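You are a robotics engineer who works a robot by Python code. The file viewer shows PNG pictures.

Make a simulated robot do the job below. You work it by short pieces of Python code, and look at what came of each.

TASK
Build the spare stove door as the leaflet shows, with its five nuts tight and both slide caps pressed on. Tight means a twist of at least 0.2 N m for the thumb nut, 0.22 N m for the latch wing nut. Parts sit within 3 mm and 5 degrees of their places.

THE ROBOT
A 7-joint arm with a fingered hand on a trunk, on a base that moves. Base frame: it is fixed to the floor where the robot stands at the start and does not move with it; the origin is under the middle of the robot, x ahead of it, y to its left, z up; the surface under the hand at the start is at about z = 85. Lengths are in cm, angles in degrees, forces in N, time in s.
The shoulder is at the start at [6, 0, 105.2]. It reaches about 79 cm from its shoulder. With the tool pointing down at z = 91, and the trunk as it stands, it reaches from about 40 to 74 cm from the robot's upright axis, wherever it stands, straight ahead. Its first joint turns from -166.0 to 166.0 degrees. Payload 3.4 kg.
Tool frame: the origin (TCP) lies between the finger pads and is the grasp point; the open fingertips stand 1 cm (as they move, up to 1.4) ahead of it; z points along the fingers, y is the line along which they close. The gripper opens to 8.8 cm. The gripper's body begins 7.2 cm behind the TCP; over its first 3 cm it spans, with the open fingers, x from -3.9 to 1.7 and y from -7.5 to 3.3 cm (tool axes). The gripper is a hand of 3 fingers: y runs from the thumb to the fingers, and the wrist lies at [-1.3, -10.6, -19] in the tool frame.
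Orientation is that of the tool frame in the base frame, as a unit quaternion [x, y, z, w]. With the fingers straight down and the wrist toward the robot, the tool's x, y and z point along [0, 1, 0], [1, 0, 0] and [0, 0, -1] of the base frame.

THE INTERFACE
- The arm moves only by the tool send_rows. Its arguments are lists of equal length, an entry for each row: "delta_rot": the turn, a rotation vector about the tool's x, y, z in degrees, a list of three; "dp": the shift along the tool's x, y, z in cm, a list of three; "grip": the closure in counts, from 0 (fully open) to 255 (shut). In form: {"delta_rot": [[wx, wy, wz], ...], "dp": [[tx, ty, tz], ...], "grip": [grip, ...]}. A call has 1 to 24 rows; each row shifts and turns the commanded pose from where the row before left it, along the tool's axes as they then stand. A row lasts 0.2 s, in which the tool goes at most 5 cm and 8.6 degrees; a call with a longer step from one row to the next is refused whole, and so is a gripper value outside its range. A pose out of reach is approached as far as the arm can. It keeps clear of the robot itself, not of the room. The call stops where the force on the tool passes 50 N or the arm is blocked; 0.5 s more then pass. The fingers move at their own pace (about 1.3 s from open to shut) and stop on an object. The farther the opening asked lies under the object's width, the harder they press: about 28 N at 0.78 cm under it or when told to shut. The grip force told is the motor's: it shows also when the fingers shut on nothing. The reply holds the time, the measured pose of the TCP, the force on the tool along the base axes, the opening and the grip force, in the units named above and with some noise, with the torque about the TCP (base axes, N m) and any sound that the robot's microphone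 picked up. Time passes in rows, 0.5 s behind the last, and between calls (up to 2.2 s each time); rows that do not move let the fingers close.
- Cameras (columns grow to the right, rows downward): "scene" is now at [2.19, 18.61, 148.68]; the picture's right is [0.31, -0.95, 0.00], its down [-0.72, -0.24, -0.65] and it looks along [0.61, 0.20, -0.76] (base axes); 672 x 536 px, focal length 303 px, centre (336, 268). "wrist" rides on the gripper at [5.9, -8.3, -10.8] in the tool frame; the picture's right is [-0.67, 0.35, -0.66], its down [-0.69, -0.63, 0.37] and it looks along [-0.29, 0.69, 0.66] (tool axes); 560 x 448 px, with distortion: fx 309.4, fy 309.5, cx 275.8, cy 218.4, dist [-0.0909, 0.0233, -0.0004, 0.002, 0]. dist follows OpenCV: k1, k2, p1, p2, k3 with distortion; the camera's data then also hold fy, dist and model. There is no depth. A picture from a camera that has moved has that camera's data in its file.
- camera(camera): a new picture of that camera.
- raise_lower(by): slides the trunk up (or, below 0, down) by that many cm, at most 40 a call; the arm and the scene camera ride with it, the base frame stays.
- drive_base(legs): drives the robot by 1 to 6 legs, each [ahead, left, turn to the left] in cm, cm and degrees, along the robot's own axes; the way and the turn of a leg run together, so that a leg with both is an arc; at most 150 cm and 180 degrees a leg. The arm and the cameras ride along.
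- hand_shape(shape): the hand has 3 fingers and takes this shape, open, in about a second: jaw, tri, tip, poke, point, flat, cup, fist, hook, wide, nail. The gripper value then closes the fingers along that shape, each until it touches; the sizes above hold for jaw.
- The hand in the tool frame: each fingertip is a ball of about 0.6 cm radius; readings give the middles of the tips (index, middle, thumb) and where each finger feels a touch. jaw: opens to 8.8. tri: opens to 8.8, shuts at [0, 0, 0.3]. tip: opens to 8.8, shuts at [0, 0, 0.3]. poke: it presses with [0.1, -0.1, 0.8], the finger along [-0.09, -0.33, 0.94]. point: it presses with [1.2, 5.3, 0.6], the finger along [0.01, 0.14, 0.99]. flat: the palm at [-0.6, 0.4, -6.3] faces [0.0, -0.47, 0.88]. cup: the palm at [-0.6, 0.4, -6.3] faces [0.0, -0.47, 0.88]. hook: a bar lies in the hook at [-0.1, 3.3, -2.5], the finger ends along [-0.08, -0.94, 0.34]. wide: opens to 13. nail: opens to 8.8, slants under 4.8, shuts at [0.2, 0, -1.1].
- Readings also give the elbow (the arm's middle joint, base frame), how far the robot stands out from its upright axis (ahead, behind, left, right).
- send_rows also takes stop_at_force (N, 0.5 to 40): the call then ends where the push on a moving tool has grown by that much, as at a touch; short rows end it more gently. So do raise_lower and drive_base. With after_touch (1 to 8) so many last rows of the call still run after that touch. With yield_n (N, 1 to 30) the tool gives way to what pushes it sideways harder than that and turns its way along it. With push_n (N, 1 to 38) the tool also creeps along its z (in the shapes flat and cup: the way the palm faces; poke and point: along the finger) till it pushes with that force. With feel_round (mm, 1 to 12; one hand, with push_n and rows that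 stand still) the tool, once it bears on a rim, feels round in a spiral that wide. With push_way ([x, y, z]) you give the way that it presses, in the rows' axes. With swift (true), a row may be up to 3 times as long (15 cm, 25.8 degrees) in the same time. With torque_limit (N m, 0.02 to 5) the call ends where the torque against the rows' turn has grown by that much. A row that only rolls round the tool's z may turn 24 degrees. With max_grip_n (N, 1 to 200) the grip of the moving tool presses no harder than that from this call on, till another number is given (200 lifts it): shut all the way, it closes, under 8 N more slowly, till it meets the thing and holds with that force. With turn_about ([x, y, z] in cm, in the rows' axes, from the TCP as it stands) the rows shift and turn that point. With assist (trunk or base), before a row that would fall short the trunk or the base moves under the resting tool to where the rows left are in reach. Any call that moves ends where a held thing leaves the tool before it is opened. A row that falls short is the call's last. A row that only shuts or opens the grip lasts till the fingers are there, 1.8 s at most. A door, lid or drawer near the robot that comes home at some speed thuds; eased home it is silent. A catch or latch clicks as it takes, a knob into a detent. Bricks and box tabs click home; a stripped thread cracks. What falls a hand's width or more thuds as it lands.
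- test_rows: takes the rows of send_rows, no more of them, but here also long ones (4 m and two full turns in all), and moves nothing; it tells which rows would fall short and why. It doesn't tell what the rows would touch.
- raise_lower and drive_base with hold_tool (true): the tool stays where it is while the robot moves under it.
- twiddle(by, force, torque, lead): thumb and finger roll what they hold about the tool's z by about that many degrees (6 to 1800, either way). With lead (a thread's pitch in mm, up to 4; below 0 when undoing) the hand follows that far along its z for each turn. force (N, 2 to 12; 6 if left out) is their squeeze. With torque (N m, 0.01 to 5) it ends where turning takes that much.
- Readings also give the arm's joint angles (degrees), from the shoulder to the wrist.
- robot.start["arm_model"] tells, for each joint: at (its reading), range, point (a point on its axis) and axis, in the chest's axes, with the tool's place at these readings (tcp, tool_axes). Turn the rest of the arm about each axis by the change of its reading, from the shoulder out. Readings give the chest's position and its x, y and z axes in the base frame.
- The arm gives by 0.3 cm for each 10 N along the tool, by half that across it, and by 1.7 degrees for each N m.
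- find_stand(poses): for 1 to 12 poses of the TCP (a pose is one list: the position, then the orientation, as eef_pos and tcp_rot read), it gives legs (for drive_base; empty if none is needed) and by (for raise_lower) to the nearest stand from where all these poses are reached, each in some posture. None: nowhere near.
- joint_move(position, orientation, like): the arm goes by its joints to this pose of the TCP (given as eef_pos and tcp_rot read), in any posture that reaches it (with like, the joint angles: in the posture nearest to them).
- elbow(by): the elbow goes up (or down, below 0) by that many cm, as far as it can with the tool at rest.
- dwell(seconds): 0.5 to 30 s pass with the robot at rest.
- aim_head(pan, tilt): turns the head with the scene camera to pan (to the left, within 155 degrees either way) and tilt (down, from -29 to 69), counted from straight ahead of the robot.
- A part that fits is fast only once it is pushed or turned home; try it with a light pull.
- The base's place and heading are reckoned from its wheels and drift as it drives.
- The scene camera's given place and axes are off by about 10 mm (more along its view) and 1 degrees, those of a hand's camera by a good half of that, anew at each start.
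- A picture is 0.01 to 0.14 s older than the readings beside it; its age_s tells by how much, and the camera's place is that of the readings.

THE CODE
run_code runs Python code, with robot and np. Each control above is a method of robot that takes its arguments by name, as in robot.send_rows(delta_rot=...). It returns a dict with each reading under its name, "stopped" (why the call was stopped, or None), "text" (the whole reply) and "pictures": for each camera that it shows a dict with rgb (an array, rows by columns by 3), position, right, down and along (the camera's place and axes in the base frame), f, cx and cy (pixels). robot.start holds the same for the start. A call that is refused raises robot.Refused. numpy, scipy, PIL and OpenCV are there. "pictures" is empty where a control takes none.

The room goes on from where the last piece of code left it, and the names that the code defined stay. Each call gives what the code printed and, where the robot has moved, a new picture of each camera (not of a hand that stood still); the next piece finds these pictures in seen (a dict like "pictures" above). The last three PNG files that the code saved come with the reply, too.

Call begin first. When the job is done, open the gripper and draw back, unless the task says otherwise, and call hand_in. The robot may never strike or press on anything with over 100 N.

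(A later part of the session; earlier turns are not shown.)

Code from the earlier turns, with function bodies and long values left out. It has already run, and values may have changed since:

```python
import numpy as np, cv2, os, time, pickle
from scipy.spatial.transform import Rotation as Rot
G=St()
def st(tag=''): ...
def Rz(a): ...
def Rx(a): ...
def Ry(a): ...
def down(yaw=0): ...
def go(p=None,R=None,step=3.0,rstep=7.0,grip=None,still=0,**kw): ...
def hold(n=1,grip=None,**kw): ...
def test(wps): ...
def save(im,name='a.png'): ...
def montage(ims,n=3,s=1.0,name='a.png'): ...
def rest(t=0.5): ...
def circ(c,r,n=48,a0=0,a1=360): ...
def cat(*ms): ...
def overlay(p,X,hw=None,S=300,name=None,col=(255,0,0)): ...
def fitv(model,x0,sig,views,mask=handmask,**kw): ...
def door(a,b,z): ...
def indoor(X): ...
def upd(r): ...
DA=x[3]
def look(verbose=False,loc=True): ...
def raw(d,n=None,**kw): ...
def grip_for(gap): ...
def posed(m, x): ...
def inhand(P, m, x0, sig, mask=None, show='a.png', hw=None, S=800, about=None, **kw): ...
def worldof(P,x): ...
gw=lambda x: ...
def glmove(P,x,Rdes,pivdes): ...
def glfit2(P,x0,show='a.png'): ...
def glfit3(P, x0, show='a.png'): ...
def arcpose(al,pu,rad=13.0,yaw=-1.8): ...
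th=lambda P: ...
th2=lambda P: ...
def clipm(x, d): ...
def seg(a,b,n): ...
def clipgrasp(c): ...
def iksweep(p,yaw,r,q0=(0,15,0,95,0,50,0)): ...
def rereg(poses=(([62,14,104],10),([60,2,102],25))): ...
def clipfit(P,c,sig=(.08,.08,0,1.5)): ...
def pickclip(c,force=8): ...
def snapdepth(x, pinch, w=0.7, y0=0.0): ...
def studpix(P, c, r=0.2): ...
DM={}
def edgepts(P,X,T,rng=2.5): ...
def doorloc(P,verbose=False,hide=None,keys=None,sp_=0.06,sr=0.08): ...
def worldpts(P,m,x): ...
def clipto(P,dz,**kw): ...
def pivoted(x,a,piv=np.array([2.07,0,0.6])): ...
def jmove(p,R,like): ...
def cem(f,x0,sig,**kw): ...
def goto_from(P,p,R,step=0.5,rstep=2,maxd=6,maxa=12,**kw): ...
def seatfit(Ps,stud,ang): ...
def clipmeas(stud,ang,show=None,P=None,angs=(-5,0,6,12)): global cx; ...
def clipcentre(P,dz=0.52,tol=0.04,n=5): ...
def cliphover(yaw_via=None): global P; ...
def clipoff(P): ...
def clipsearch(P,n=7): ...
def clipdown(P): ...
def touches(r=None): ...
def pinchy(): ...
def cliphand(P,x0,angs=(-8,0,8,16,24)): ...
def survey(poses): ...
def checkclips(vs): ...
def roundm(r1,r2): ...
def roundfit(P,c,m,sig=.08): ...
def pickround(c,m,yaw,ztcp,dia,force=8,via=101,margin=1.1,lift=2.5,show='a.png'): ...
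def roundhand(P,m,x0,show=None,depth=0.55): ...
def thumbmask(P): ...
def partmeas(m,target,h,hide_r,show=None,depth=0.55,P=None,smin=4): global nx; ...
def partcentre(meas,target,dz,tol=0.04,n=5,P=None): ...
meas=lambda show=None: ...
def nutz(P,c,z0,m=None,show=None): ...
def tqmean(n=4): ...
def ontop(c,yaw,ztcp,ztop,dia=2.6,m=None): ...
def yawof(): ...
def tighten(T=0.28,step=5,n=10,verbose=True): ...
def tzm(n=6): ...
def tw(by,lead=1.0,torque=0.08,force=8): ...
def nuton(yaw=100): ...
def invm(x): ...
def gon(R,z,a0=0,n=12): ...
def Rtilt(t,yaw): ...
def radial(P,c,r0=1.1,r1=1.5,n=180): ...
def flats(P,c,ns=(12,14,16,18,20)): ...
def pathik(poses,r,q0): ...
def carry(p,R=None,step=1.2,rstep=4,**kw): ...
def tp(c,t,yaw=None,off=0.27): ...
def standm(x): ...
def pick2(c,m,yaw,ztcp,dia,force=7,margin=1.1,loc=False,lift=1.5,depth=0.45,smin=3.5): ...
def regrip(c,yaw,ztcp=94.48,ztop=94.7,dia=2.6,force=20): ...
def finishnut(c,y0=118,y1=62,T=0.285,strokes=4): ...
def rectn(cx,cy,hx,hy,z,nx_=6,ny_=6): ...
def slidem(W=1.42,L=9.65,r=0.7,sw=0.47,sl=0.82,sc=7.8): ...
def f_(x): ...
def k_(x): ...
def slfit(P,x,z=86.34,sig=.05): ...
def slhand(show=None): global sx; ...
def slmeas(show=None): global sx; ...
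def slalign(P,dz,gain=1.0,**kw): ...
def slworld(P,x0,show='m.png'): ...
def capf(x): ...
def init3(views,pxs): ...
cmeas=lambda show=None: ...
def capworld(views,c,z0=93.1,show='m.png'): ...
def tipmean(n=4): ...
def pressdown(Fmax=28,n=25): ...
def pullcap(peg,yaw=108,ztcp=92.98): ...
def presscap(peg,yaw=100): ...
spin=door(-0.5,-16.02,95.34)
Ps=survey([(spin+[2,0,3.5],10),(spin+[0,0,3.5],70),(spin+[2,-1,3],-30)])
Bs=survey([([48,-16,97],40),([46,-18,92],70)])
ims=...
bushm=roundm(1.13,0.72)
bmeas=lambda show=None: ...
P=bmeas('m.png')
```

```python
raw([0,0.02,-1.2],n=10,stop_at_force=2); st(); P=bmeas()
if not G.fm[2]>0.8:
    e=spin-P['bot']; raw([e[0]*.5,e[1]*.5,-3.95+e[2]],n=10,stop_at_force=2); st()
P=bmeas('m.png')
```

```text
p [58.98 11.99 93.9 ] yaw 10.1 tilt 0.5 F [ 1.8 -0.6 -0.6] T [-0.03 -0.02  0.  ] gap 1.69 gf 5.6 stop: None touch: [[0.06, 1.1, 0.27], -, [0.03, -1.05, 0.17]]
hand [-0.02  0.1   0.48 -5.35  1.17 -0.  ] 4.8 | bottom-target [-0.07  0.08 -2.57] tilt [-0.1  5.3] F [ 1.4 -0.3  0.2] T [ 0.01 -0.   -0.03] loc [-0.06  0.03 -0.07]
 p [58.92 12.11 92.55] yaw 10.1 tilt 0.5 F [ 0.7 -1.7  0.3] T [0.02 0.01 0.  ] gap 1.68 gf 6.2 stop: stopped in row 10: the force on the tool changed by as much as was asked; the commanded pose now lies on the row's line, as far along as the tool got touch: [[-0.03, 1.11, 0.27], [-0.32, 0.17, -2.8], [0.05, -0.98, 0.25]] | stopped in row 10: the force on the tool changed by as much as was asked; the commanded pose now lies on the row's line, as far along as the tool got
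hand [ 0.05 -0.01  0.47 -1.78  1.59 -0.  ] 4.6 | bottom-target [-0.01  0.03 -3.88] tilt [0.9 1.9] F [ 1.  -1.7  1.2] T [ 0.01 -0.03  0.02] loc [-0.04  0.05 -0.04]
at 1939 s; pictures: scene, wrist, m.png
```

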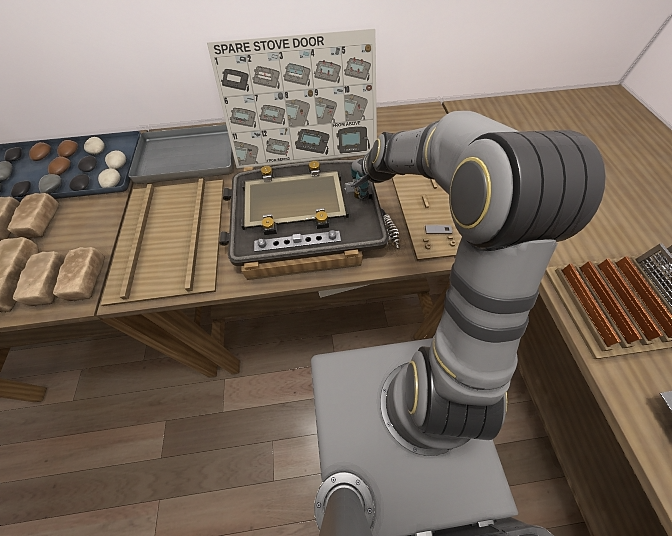

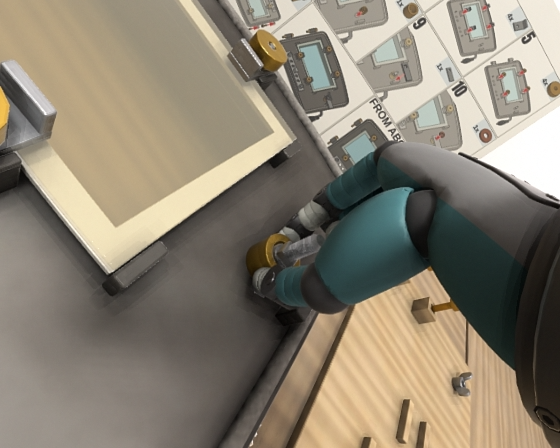

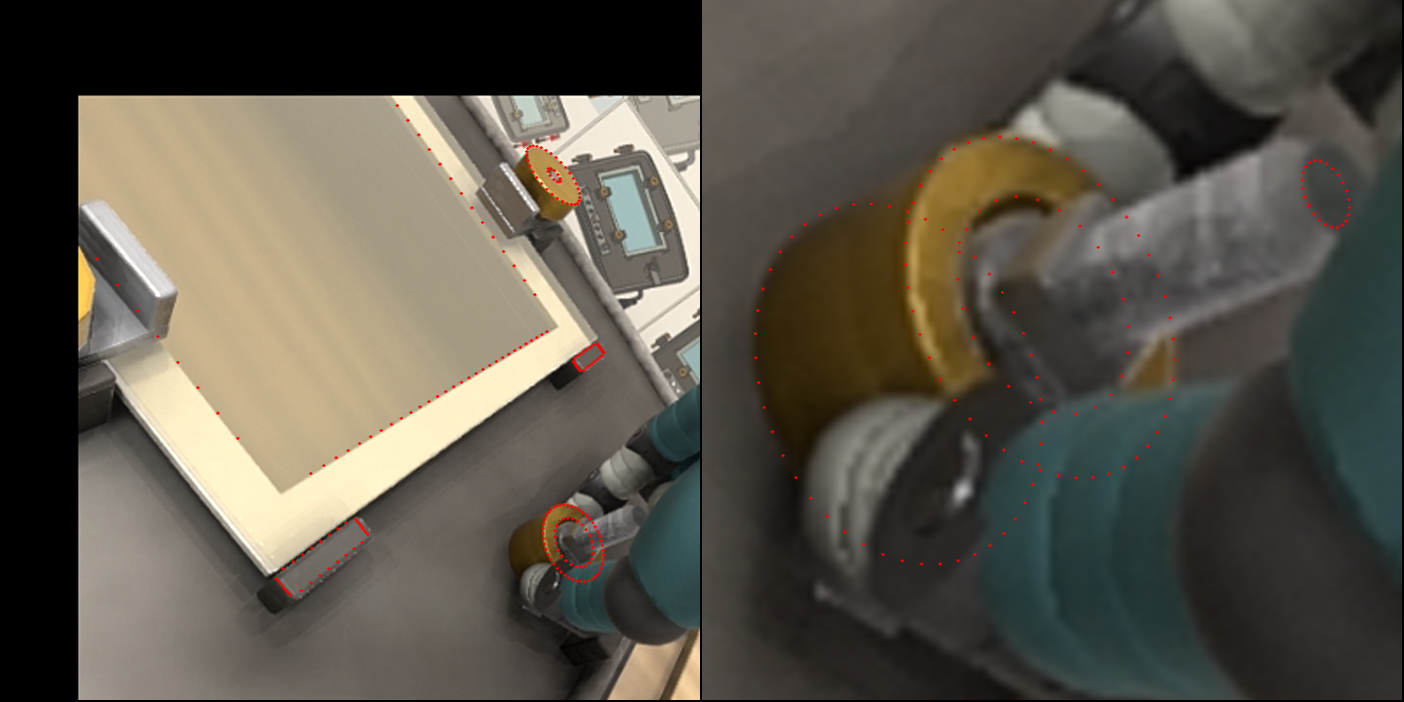

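```python
raw([0,0,0.25],n=1); raw([0,0,0.4],n=2,grip=grip_for(2.9)); hold(1); st(); raw([0,0,5],n=6,stop_at_force=4); rest(); P=look(loc=False)
z=nutz(P,spin,93.0,m=bushm,show='a.png')
Tg=survey([([54,-6,99],10),([52,-8,95],40),([51,-4,95],-20)])
def tongm(W=1.2,a=0.7,b=5.2,h=0.55): # hole at origin, body toward +y
    return cat(rectn(0,(b-a)/2,W,(a+b)/2,0,10,24),rectn(0,0,h,h,0,6,6))
def f_(x): return posed(tongm(*x[4:]),np.r_[x[:3],0,0,x[3]])
xt,s=fitv(f_,[48.95,-8.55,86.4,-9,1.2,1.2,5.2,0.55],[.08,.08,.08,1,.04,.06,.08,.03],Tg,it=16,n=70); print(xt.round(2),s)
montage([overlay(p,f_(xt)[0],S=600,hw=80) for p in Tg],3,1,'m.png')
```

```text
p [58.82 12.04 93.16] yaw 10.2 tilt 0.3 F [-0.4 -0.7 -0.1] T [-0.   -0.01  0.01] gap 2.76 gf 0.1 stop: None mean force: [-0.11, -0.45, -0.25]
nut top [58.98 12.07 92.95] side err 0.06 score 6.2 tcp z 98.29
[48.87 -8.55 86.57 -9.43  1.18  1.17  5.16  0.54] 8.039366534118535
at 1951 s; pictures: scene, wrist, a.png, m.png
```

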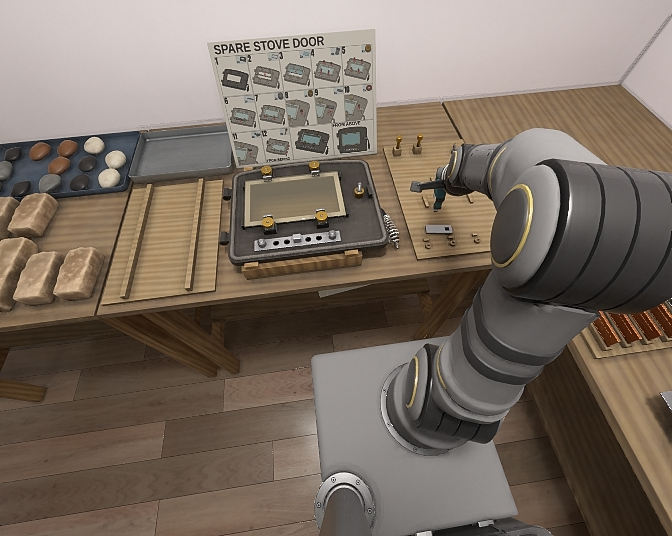

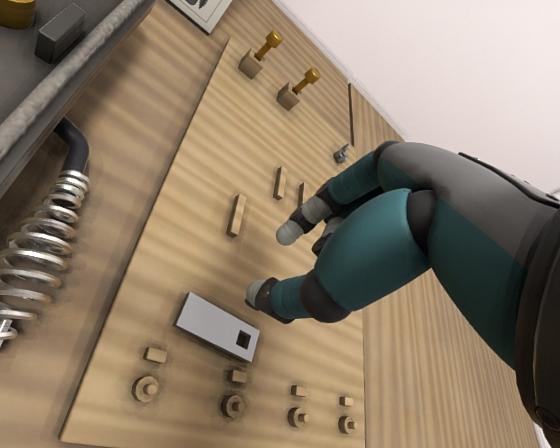

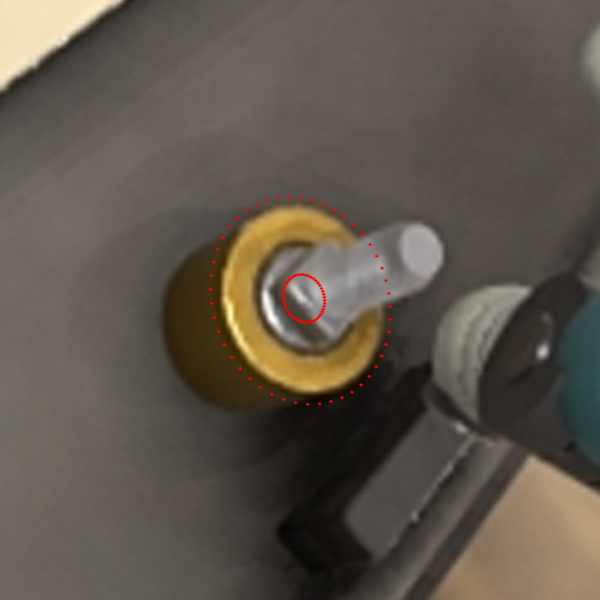

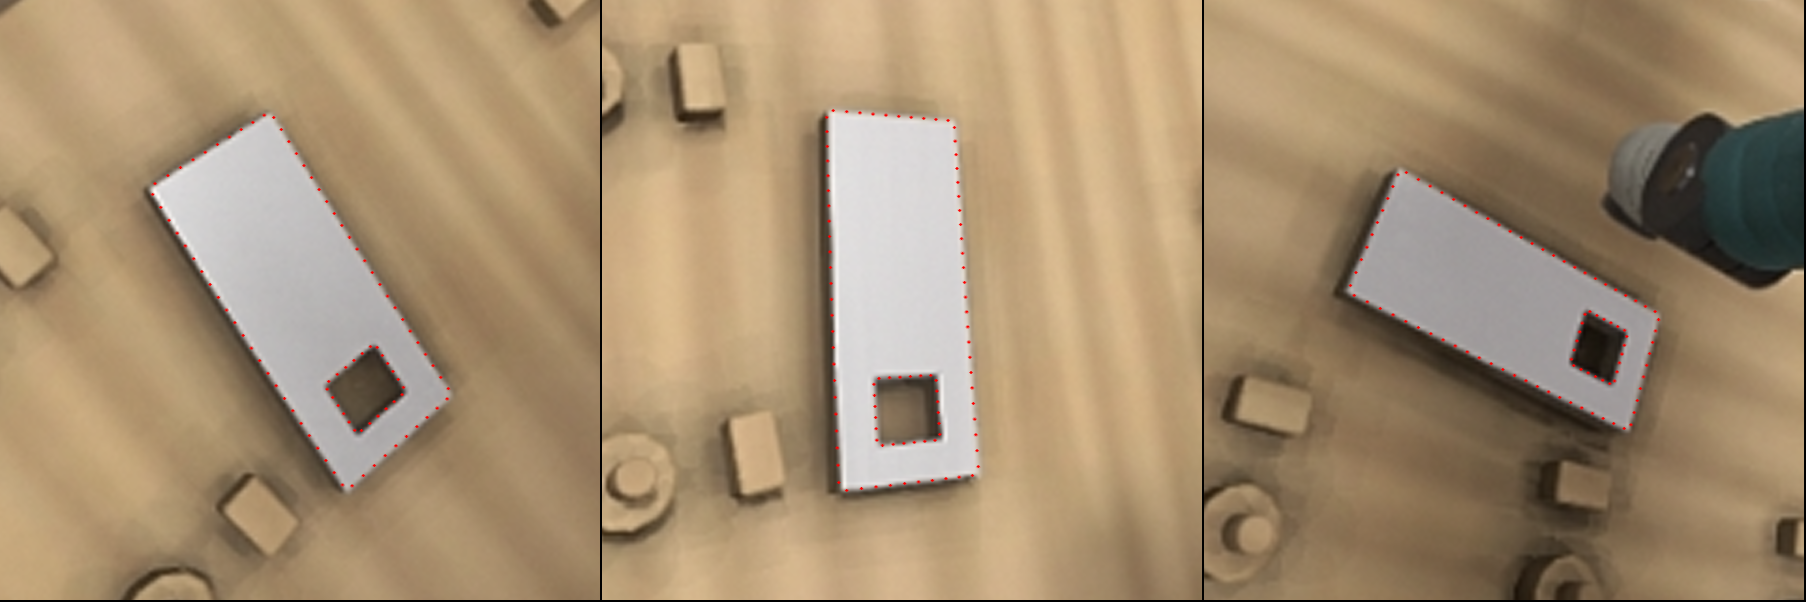

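```python
tgm=tongm(*xt[4:])
def b_(x): return posed(rectn(0,0,x[3],x[4],0,16,5),np.r_[x[:3],0,0,DA])
best=None
for z in (92.6,92.9,93.2):
  for dv in (-18.5,-19,-19.5):
    x,s=fitv(b_,np.r_[door(-0.5,dv,z),1.8,0.4],[.1,.15,.1,.1,.05],Ps,it=12,n=50)
    if best is None or s>best[1]: best=(x,s)
xb=best[0]; print('block',xb.round(2),indoor(xb[:3]),best[1])
def q_(x): return posed(rectn(0,0,x[1],x[1],0,6,6),np.r_[spin[:2],x[0],0,0,x[2]])
best=None
for z in (93.3,93.5,93.7):
    x,s=fitv(q_,[z,0.5,DA],[.08,.02,3],Ps,it=12,n=50); print(x,s)
    if best is None or s>best[1]: best=(x,s)
xq=best[0]
montage([overlay(p,np.vstack([b_(xb)[0],q_(xq)[0]]),S=600,hw=55) for p in Ps],3,1,'m.png')
pT=np.r_[xt[:2]+2.17*np.array([-np.sin(np.radians(xt[3])),np.cos(np.radians(xt[3]))]),87]
print(pT)
for sgn,yy in ((-1,(-60,-100,-140,-170,-189.4)),(1,(40,90,130,170.6))):
    print(test([(pT+[0,0,7],down(y)) for y in yy]+[(pT,down(yy[-1]))]))
```

```text
block [58.95  9.53 92.98  1.6   0.38] [ -0.476 -18.505  92.977] 4.5176398615939615
[93.551  0.484  0.367] 4.671805397718378
[93.566  0.491  2.014] 4.680349278440556
[93.564  0.493  1.997] 4.67991140346464
[49.222 -6.408 87.   ]
every row is in reach
fingertips at the last pose, as now bent (base frame): [[46.1, 11.9, 86.6], [48.2, 13.1, 91.0], [50.1, 13.0, 86.8]]
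every row is in reach
fingertips at the last pose, as now bent (base frame): [[46.1, 11.9, 86.6], [48.2, 13.1, 91.0], [50.1, 13.0, 86.8]]
at 1951 s; pictures: scene, wrist, m.png
```

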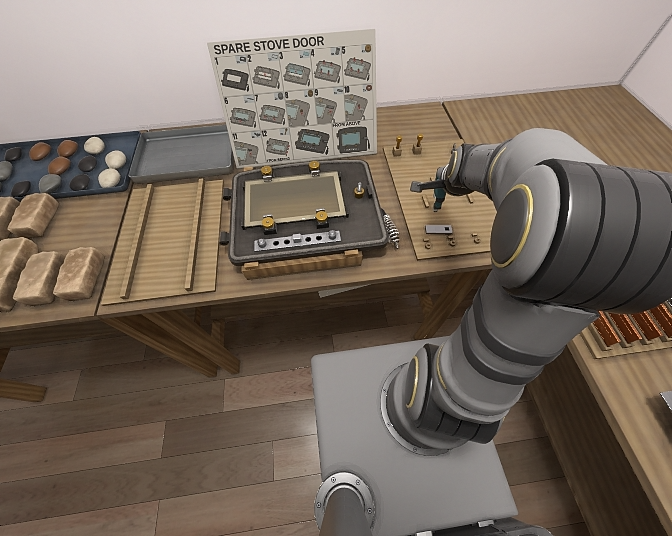

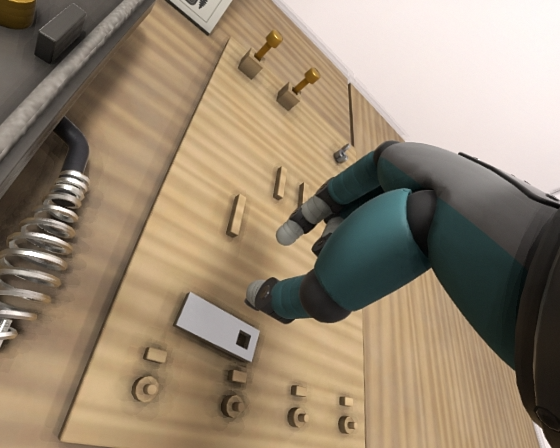

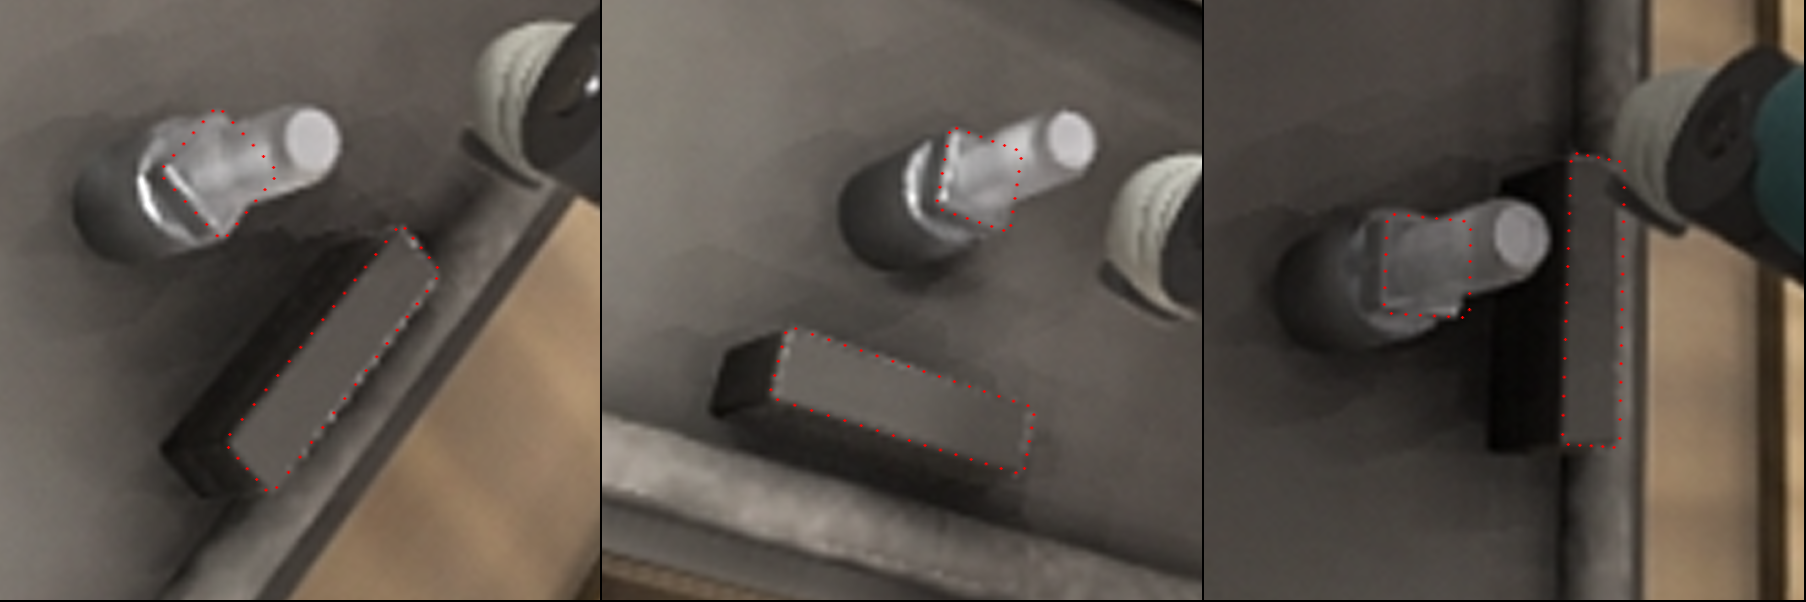

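```python
upd(robot.hand_shape(shape='nail')); 
for g in (2.3,3.4):
    hold(3,grip=grip_for(g)); print(G.grip,G.gap,G.tips.tolist())
for y in (40,100,140,170.6): go(pT+[0,0,7],down(y),rstep=8)
st(); print(G.q); rest(); P=look()
def tgfit(P,x,z=86.57,sig=.05):
    x,s=fitv(lambda x:posed(tgm,np.r_[x[:2],z,0,0,x[2]]),x,[sig,sig,sig*15],[P],it=10,n=40); print('tongue',x.round(2),round(s,1)); assert s>4; return x
x3=tgfit(P,xt[[0,1,3]])
```

```text
188 2.37 [[0.14, 1.79, -1.09], [-0.73, -0.34, -3.98], [0.2, -1.88, -1.25]]
156 3.44 [[0.11, 2.27, -1.04], [-0.73, -0.34, -3.98], [0.11, -2.35, -1.26]]
 p [48.98 -6.53 93.82] yaw 170.7 tilt 0.2 F [ 0.4 -1.1 -0.1] T [-0.02 -0.    0.01] gap 3.44 gf 0.0 stop: None 
[  41.    54.2   43.1   62.8  -30.5  111.7 -173.2]
tongue [48.84 -8.49 -9.62] 8.2
at 1963 s; pictures: scene, wrist
```

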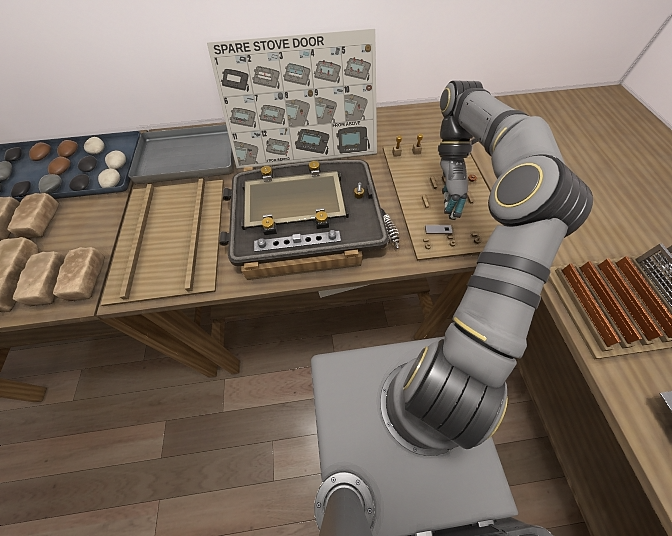

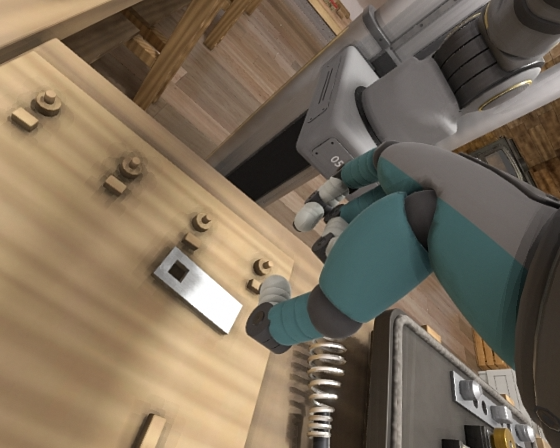

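```python
def tgtcp(x3,z):
    R=down(x3[2]+180); c=np.r_[x3[:2],0]+Rz(x3[2])@[0,2.12,0]; p=c-R@[0.14,-0.03,0]; p[2]=z; return p,R
goto_from(P,*tgtcp(x3,89),step=1,stop_at_force=3); rest(); P=look(); x3=tgfit(P,x3)
goto_from(P,*tgtcp(x3,86.6),step=0.5,stop_at_force=2); rest(); P=look(); x3=tgfit(P,x3,sig=.03); st(); print(G.q)
p,R=tgtcp(x3,86.0); print(p-P['tp']); goto_from(P,p,R,step=0.3,stop_at_force=2)
raw([0,0,-0.9],n=9,stop_at_force=2); rest(); st(); P=look(); x3=tgfit(P,x3,sig=.03); print(tgtcp(x3,85.5)[0]-P['tp'],G.tips)
save(overlay(P,posed(tgm,np.r_[x3[:2],86.57,0,0,x3[2]])[0],S=800,hw=110),'m.png')
```

```text
tongue [48.98 -8.53 -9.8 ] 5.8
tongue [48.97 -8.47 -9.66] 5.6
 p [49.42 -6.15 86.52] yaw 170.0 tilt 0.1 F [ 0.9 -0.9  0.4] T [ 0.04 -0.01  0.02] gap 3.44 gf 0.1 stop: None mean force: [-0.12, 0.44, 0.18]
[  39.7   61.2   40.2   64.3  -32.3  103.5 -171.6]
[-0.062 -0.06  -0.508]
 p [49.23 -6.42 85.62] yaw 170.4 tilt 0.3 F [-0.2 -1.6  2.4] T [-0.02  0.02  0.01] gap 3.39 gf 0.0 stop: None mean force: [-0.04, -0.93, 2.34] | touch: [[0.4, 1.99, -0.44], -, -]
tongue [48.86 -8.46 -9.96] 5.4
[-0.011  0.207 -0.075] [[ 0.11  2.27 -1.04]
 [-0.73 -0.34 -3.98]
 [ 0.11 -2.35 -1.26]]
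at 1972 s; pictures: scene, wrist, m.png
```

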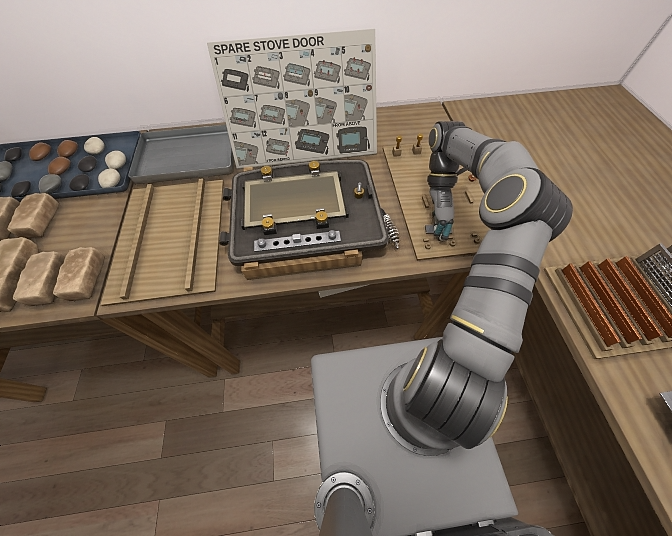

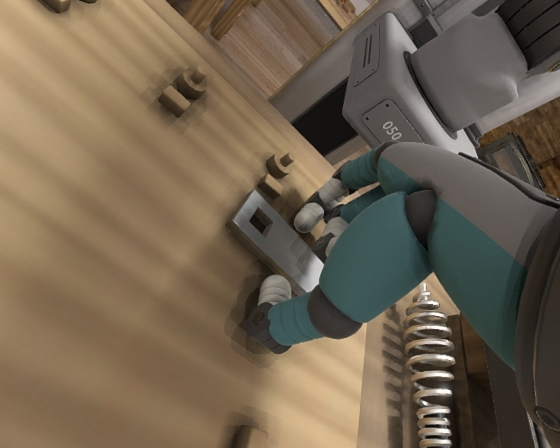

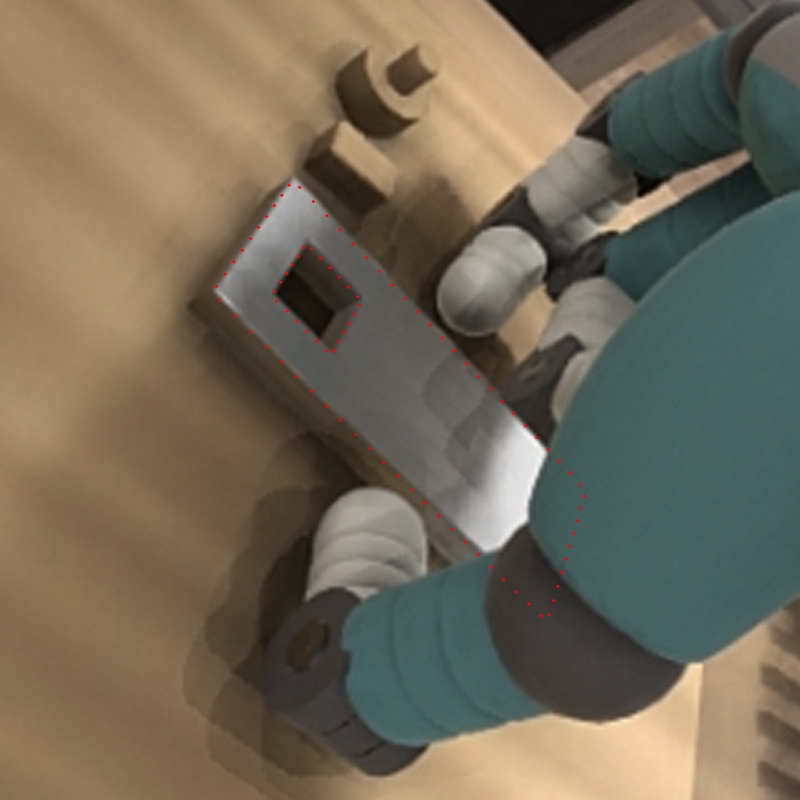

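```python
raw([0,0.15,0.05],n=1); hold(3,push_n=3); st()
hold(4,grip=255,max_grip_n=5,push_n=3); st(); print(G.tips)
raw([0,0,1.0],n=3); rest(); st(); P=look(loc=False)
tx,s=inhand(dict(P),tgm,[0,2.25,0.95,0,0,180],[.08,.1,.1,4,3,2],hw=110,S=800,it=14,n=60,show='m.png'); print(tx,s,worldof(P,tx))
```

```text
p [49.31 -6.29 85.49] yaw 170.4 tilt 0.3 F [ 0.2 -0.9  2.8] T [-0.03  0.07 -0.03] gap 3.44 gf 0.1 stop: None mean force: [0.42, -0.51, 1.78] | touch: [[0.43, 2.08, -0.36], -, -]
 p [49.38 -6.08 85.3 ] yaw 170.4 tilt 0.1 F [-0.1  0.3  4. ] T [ 0.03 -0.    0.01] gap 2.05 gf 5.3 stop: None mean force: [0.48, 0.01, 3.28] | touch: [[0.23, 1.19, -0.9], -, [0.06, -1.28, -0.87]]
[[ 0.15  1.52 -1.06]
 [-0.72 -0.26 -4.81]
 [ 0.2  -1.74 -1.23]]
 p [49.34 -6.31 86.27] yaw 170.4 tilt 0.2 F [ 0.6 -0.4 -0.7] T [0. 0. 0.] gap 2.02 gf 5.2 stop: None mean force: [0.29, 0.17, -0.71] | touch: [[0.21, 1.09, -0.95], -, [0.04, -1.31, -0.92]]
[  0.221   2.212   0.647  -4.578  -0.67  181.308] 5.935642951486328 (array([48.766, -8.49 , 86.864]), array([[ 0.989,  0.141,  0.053],
       [-0.141,  0.99 , -0.004],
       [-0.053, -0.004,  0.999]]))
at 1977 s; pictures: scene, wrist, m.png
```

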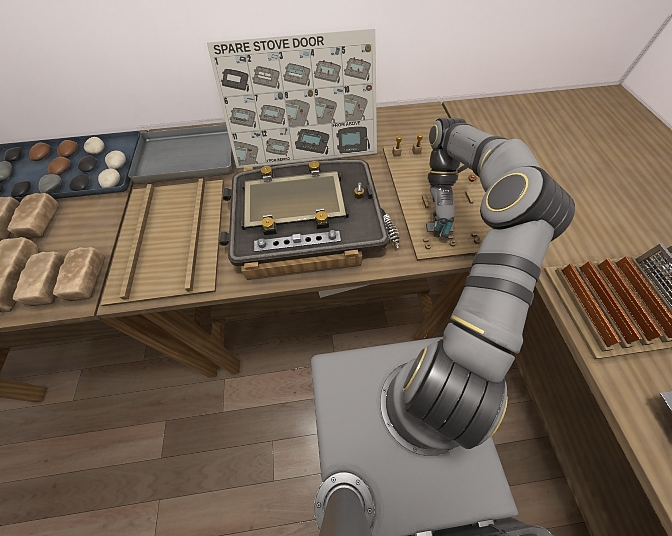

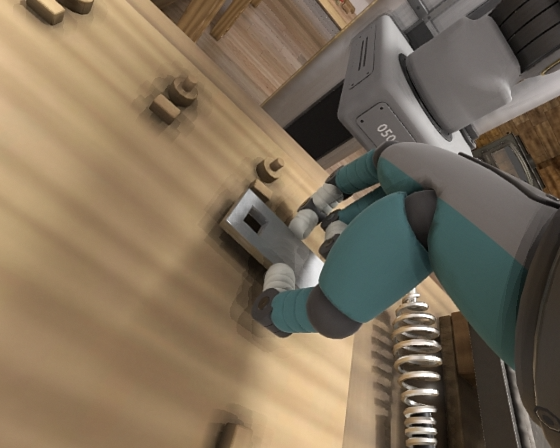

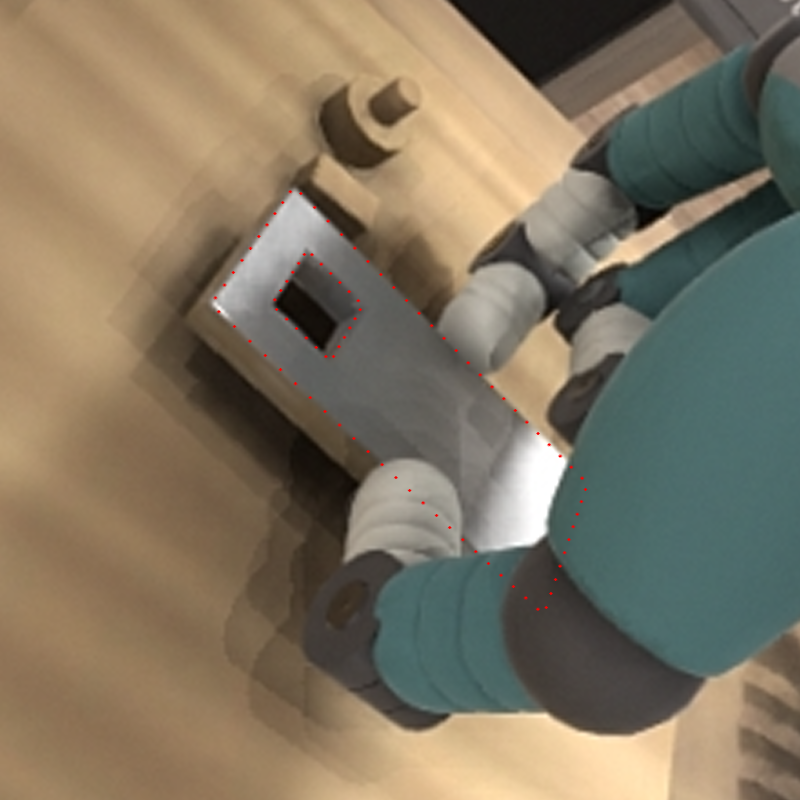

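```python
def nailmask(P):
    m=np.full(P['mask'].shape,1,P['mask'].dtype)*P['mask'].max()
    for pl_ in ([(262,266),(278,257),(297,262),(301,287),(325,232),(378,188),(400,138),(560,195),(560,448),(400,345),(278,345),(246,320),(250,295)],[(284,222),(298,198),(378,138),(402,150),(350,225),(342,258),(316,258),(308,240),(292,240)]):
        cv2.fillPoly(m,[np.array(pl_,np.int32)],0)
    return m
def tghand(P,sig=1.0,show=None):
    global tx
    Q=dict(P); Q['mask']=nailmask(P)
    x,s=inhand(Q,tgm,tx,np.array([.05,.06,.06,3,2.5,2])*sig,hw=90,S=800,it=14,n=60,show=show); assert s>3.5,s
    tx=snapdepth(x,[0,2.12,-0.2],w=0.5,y0=pinchy()); print('tongue in hand',x.round(2),'->',tx[:3].round(2),round(s,1)); return tx
tx=np.array([-0.05,2.3,1.05,-3,0,181.]); tghand(P,1.3,'m.png')
```

```text
tongue in hand [  0.07   2.25   0.81  -2.92   0.04 181.26] -> [-0.04  2.3   0.93] 5.8
at 1977 s; pictures: m.png
```

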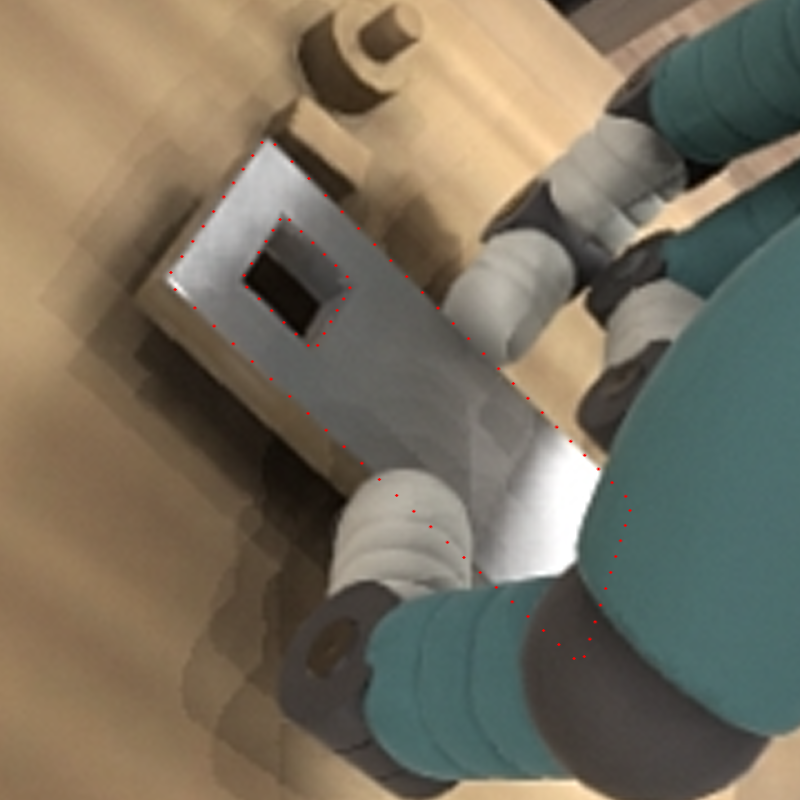

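```python
carry(G.p+[0,0,1.8],down(170),step=0.6)
for y,p in ((130,[52,-8,88.1]),(85,[53,-8,88.1]),(40,[55,-8,88.1]),(DA,[58,-6,88.2])):
    carry(p,down(y),step=0.6,rstep=4); rest(); P=look(loc=False); tghand(P); print(G.q,G.fm)
tghand(P,show='m.png')
```

```text
tongue in hand [  0.08   2.41   0.83  -2.81   1.63 180.41] -> [-0.03  2.45  0.94] 4.6
[  42.3   66.6   38.2   48.3  -15.   104.7 -144.6] [ 0.112 -0.306 -0.55 ]
tongue in hand [  0.1    2.41   0.76  -3.67   3.53 180.09] -> [-0.01  2.45  0.88] 4.5
[  54.8   56.9   38.    67.7    2.6   78.1 -113.8] [ 0.064 -0.264 -0.51 ]
tongue in hand [  0.12   2.38   0.7   -4.12   6.3  179.81] -> [0.02 2.42 0.8 ] 4.7
[ 60.8  42.8  35.9  91.   17.8  43.5 -87.5] [ 0.019 -0.138 -0.86 ]
tongue in hand [  0.15   2.4    0.62  -5.6   10.48 184.27] -> [-0.07  2.47  0.85] 4.1
[ 40.6  30.   19.6 105.2  24.7  13.8 -48.6] [-0.022 -0.002 -0.6  ]
tongue in hand [  0.08   2.42   0.69  -4.04   9.71 184.66] -> [-0.11  2.49  0.89] 4.2
at 1991 s; pictures: scene, wrist, m.png
```

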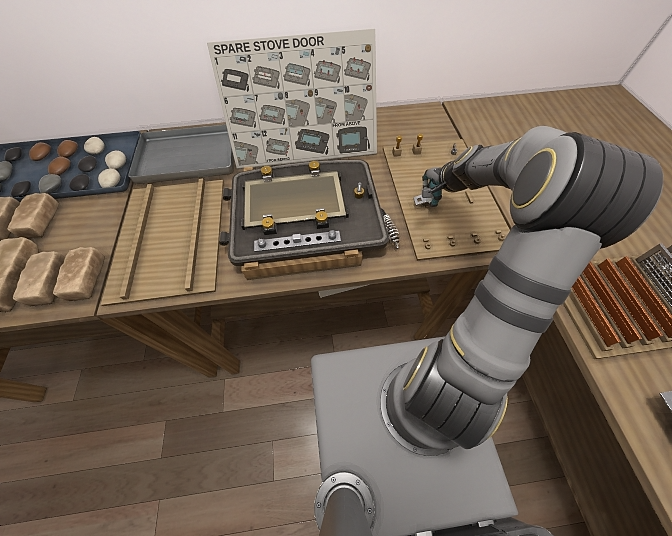

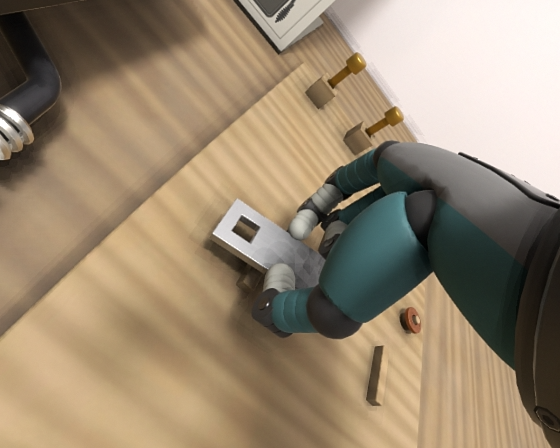

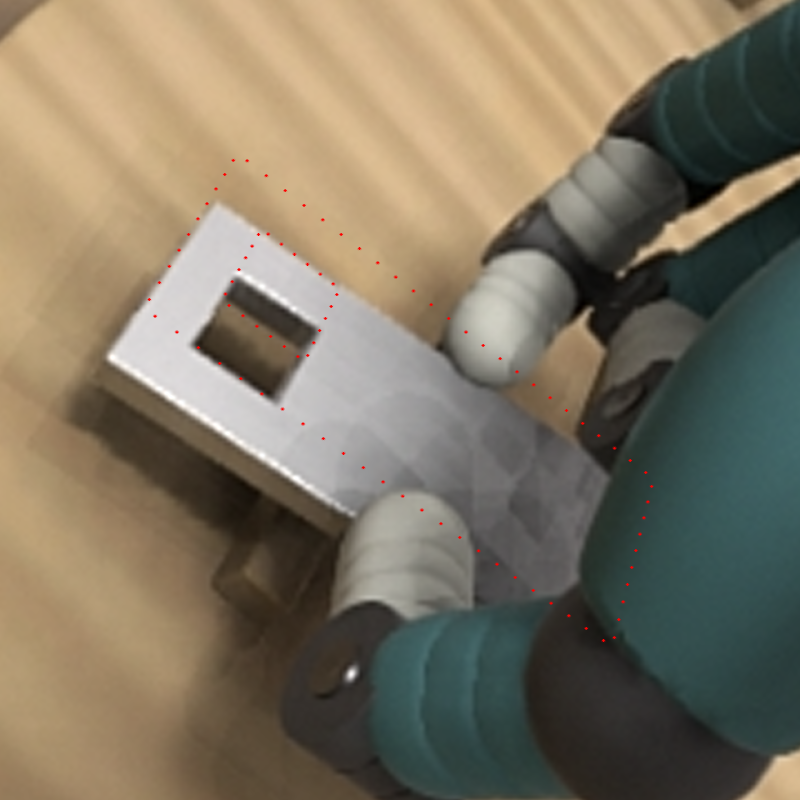

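```python
st(); print(G.tips)
Q=dict(P); Q['mask']=nailmask(P); out=[]
for z in (0.3,0.6):
  for rx in (-12,-5,3):
    for ry in (-8,0,8):
        x0=np.r_[-0.1,2.3,z+rx*0.02,np.degrees(Rot.from_matrix(Rx(rx)@Ry(ry)@Rz(180)).as_rotvec())]
        x,s=inhand(Q,tgm,x0,[.1,.1,.12,4,4,3],it=10,n=50,show=None); out.append((s,x))
out.sort(key=lambda a:-a[0])
for s,x in out[:4]: print(round(s,2),x.round(2),Rot.from_matrix(Rz(180).T@Rot.from_rotvec(np.radians(x[3:])).as_matrix()).as_euler('ZYX',degrees=True).round(1))
tx=out[0][1]; inhand(Q,tgm,tx,[.02]*3+[.5]*3,it=4,n=30,hw=90,show='m.png'); print(worldof(P,tx))
```

```text
p [57.9  -5.92 88.23] yaw -0.8 tilt 0.0 F [ 0.2  0.1 -1.1] T [ 0.02  0.   -0.02] gap 1.96 gf 4.7 stop: None mean force: [-0.02, -0.01, -0.6] | touch: [[-0.05, 1.0, -0.63], -, [-0.2, -1.29, -0.53]]
[[ 0.15  1.52 -1.06]
 [-0.72 -0.26 -4.81]
 [ 0.02 -1.69 -1.15]]
8.06 [  -0.14    2.23    0.14   12.94  -24.61 -176.13] [ 2.8  8.  16.1]
7.9 [ -0.23   2.27   0.26 -11.62  22.53 180.82] [ 3.5  6.9 14.4]
7.8 [  -0.17    2.24    0.18   11.76  -20.17 -175.25] [ 4.1  7.2 13.4]
7.78 [  -0.11    2.23    0.11   14.06  -24.29 -175.93] [ 3.1  8.7 16. ]
(array([57.774, -3.681, 88.436]), array([[-0.99 , -0.004, -0.144],
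       [-0.036, -0.961,  0.273],
       [-0.139,  0.276,  0.951]]))
at 1991 s; pictures: m.png
```

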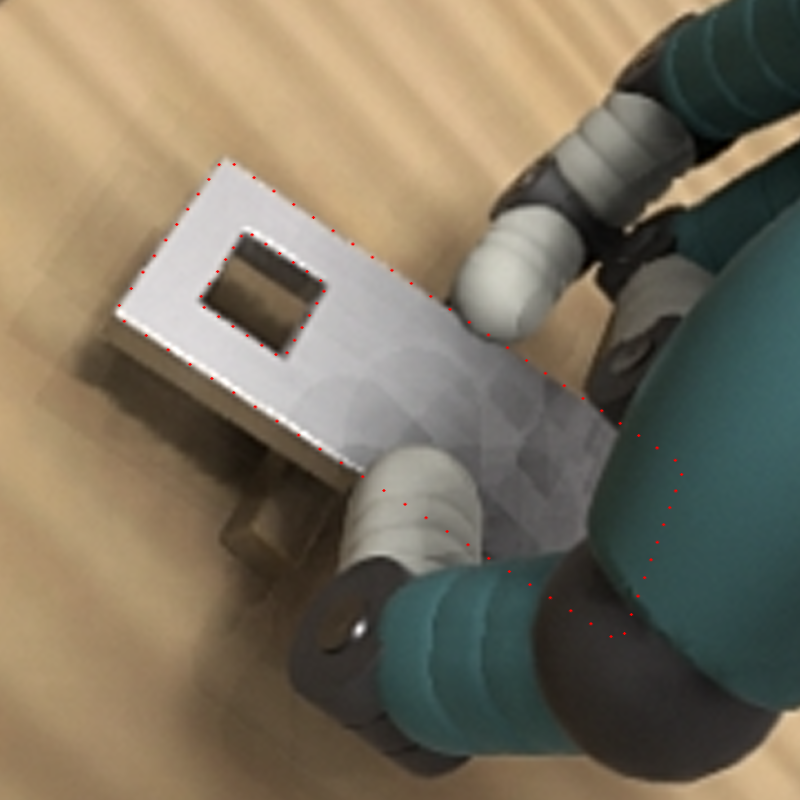

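```python
carry([65.0,-11.85,87.9],down(DA),step=0.7); st()
raw([0,0,-1.4],n=9,stop_at_force=2); st(); rest(); P=look(loc=False); st()
```

```text
p [ 65.   -11.79  87.96] yaw -0.8 tilt 0.1 F [-0.3  0.6 -0.1] T [ 0.01  0.01 -0.01] gap 1.96 gf 5.1 stop: None touch: [[0.06, 1.13, -0.72], -, [-0.16, -1.37, -0.54]]
 p [ 64.9  -11.93  86.73] yaw -0.8 tilt 0.1 F [-1.   0.6 -0.6] T [0.02 0.01 0.05] gap 1.95 gf 5.2 stop: stopped in row 9: the force on the tool changed by as much as was asked; the commanded pose now lies on the row's line, as far along as the tool got touch: [[-0.05, 1.09, -0.6], -, [-0.14, -1.32, -0.59]] | stopped in row 9: the force on the tool changed by as much as was asked; the commanded pose now lies on the row's line, as far along as the tool got
 p [ 64.91 -11.93  86.74] yaw -0.8 tilt 0.1 F [ 0.5 -0.3  0. ] T [-0.04 -0.   -0.03] gap 1.95 gf 5.1 stop: None mean force: [-0.07, -0.25, -0.38] | touch: [[-0.06, 1.09, -0.65], -, [-0.3, -1.32, -0.62]]
at 1997 s; pictures: scene, wrist
```

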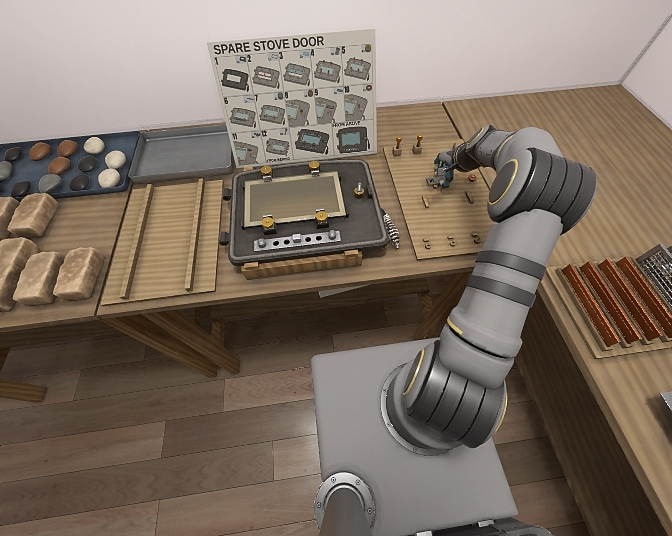

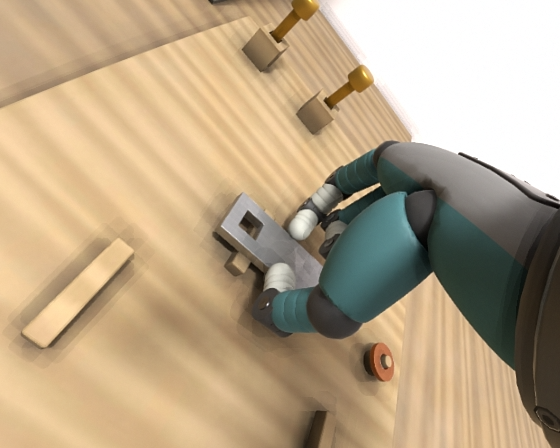

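```python
raw([0,0,-0.35],n=4,stop_at_force=2.5); rest(); st()
hold(3,grip=grip_for(3.4)); raw([0,0,5],n=5); upd(robot.hand_shape(shape='tip')); hold(3,grip=grip_for(3.4))
Tg=survey([([66,-12,93],0),([67,-11,94],35)])
best=None
for a in (176,180,184):
    x,s=fitv(lambda x:posed(tgm,np.r_[x[:3],0,0,x[3]]),[64.8,-9.65,87.4,a],[.1,.1,.08,2],Tg,it=12,n=50)
    if best is None or s>best[1]: best=(x,s)
xt2=best[0]; print(best)
montage([overlay(p,posed(tgm,np.r_[xt2[:3],0,0,xt2[3]])[0],S=600,hw=80) for p in Tg],2,1,'m.png')
```

```text
p [ 64.89 -11.95  86.68] yaw -0.8 tilt 0.1 F [-0.1  0.7  0.4] T [-0.02  0.01 -0.03] gap 1.95 gf 5.5 stop: None mean force: [0.24, 0.43, -0.16] | touch: [[-0.02, 1.13, -0.55], -, [0.01, -1.19, -0.58]]
(array([ 64.783,  -9.542,  87.427, 181.407]), np.float64(7.229621721895542))
at 2008 s; pictures: scene, wrist, m.png
```

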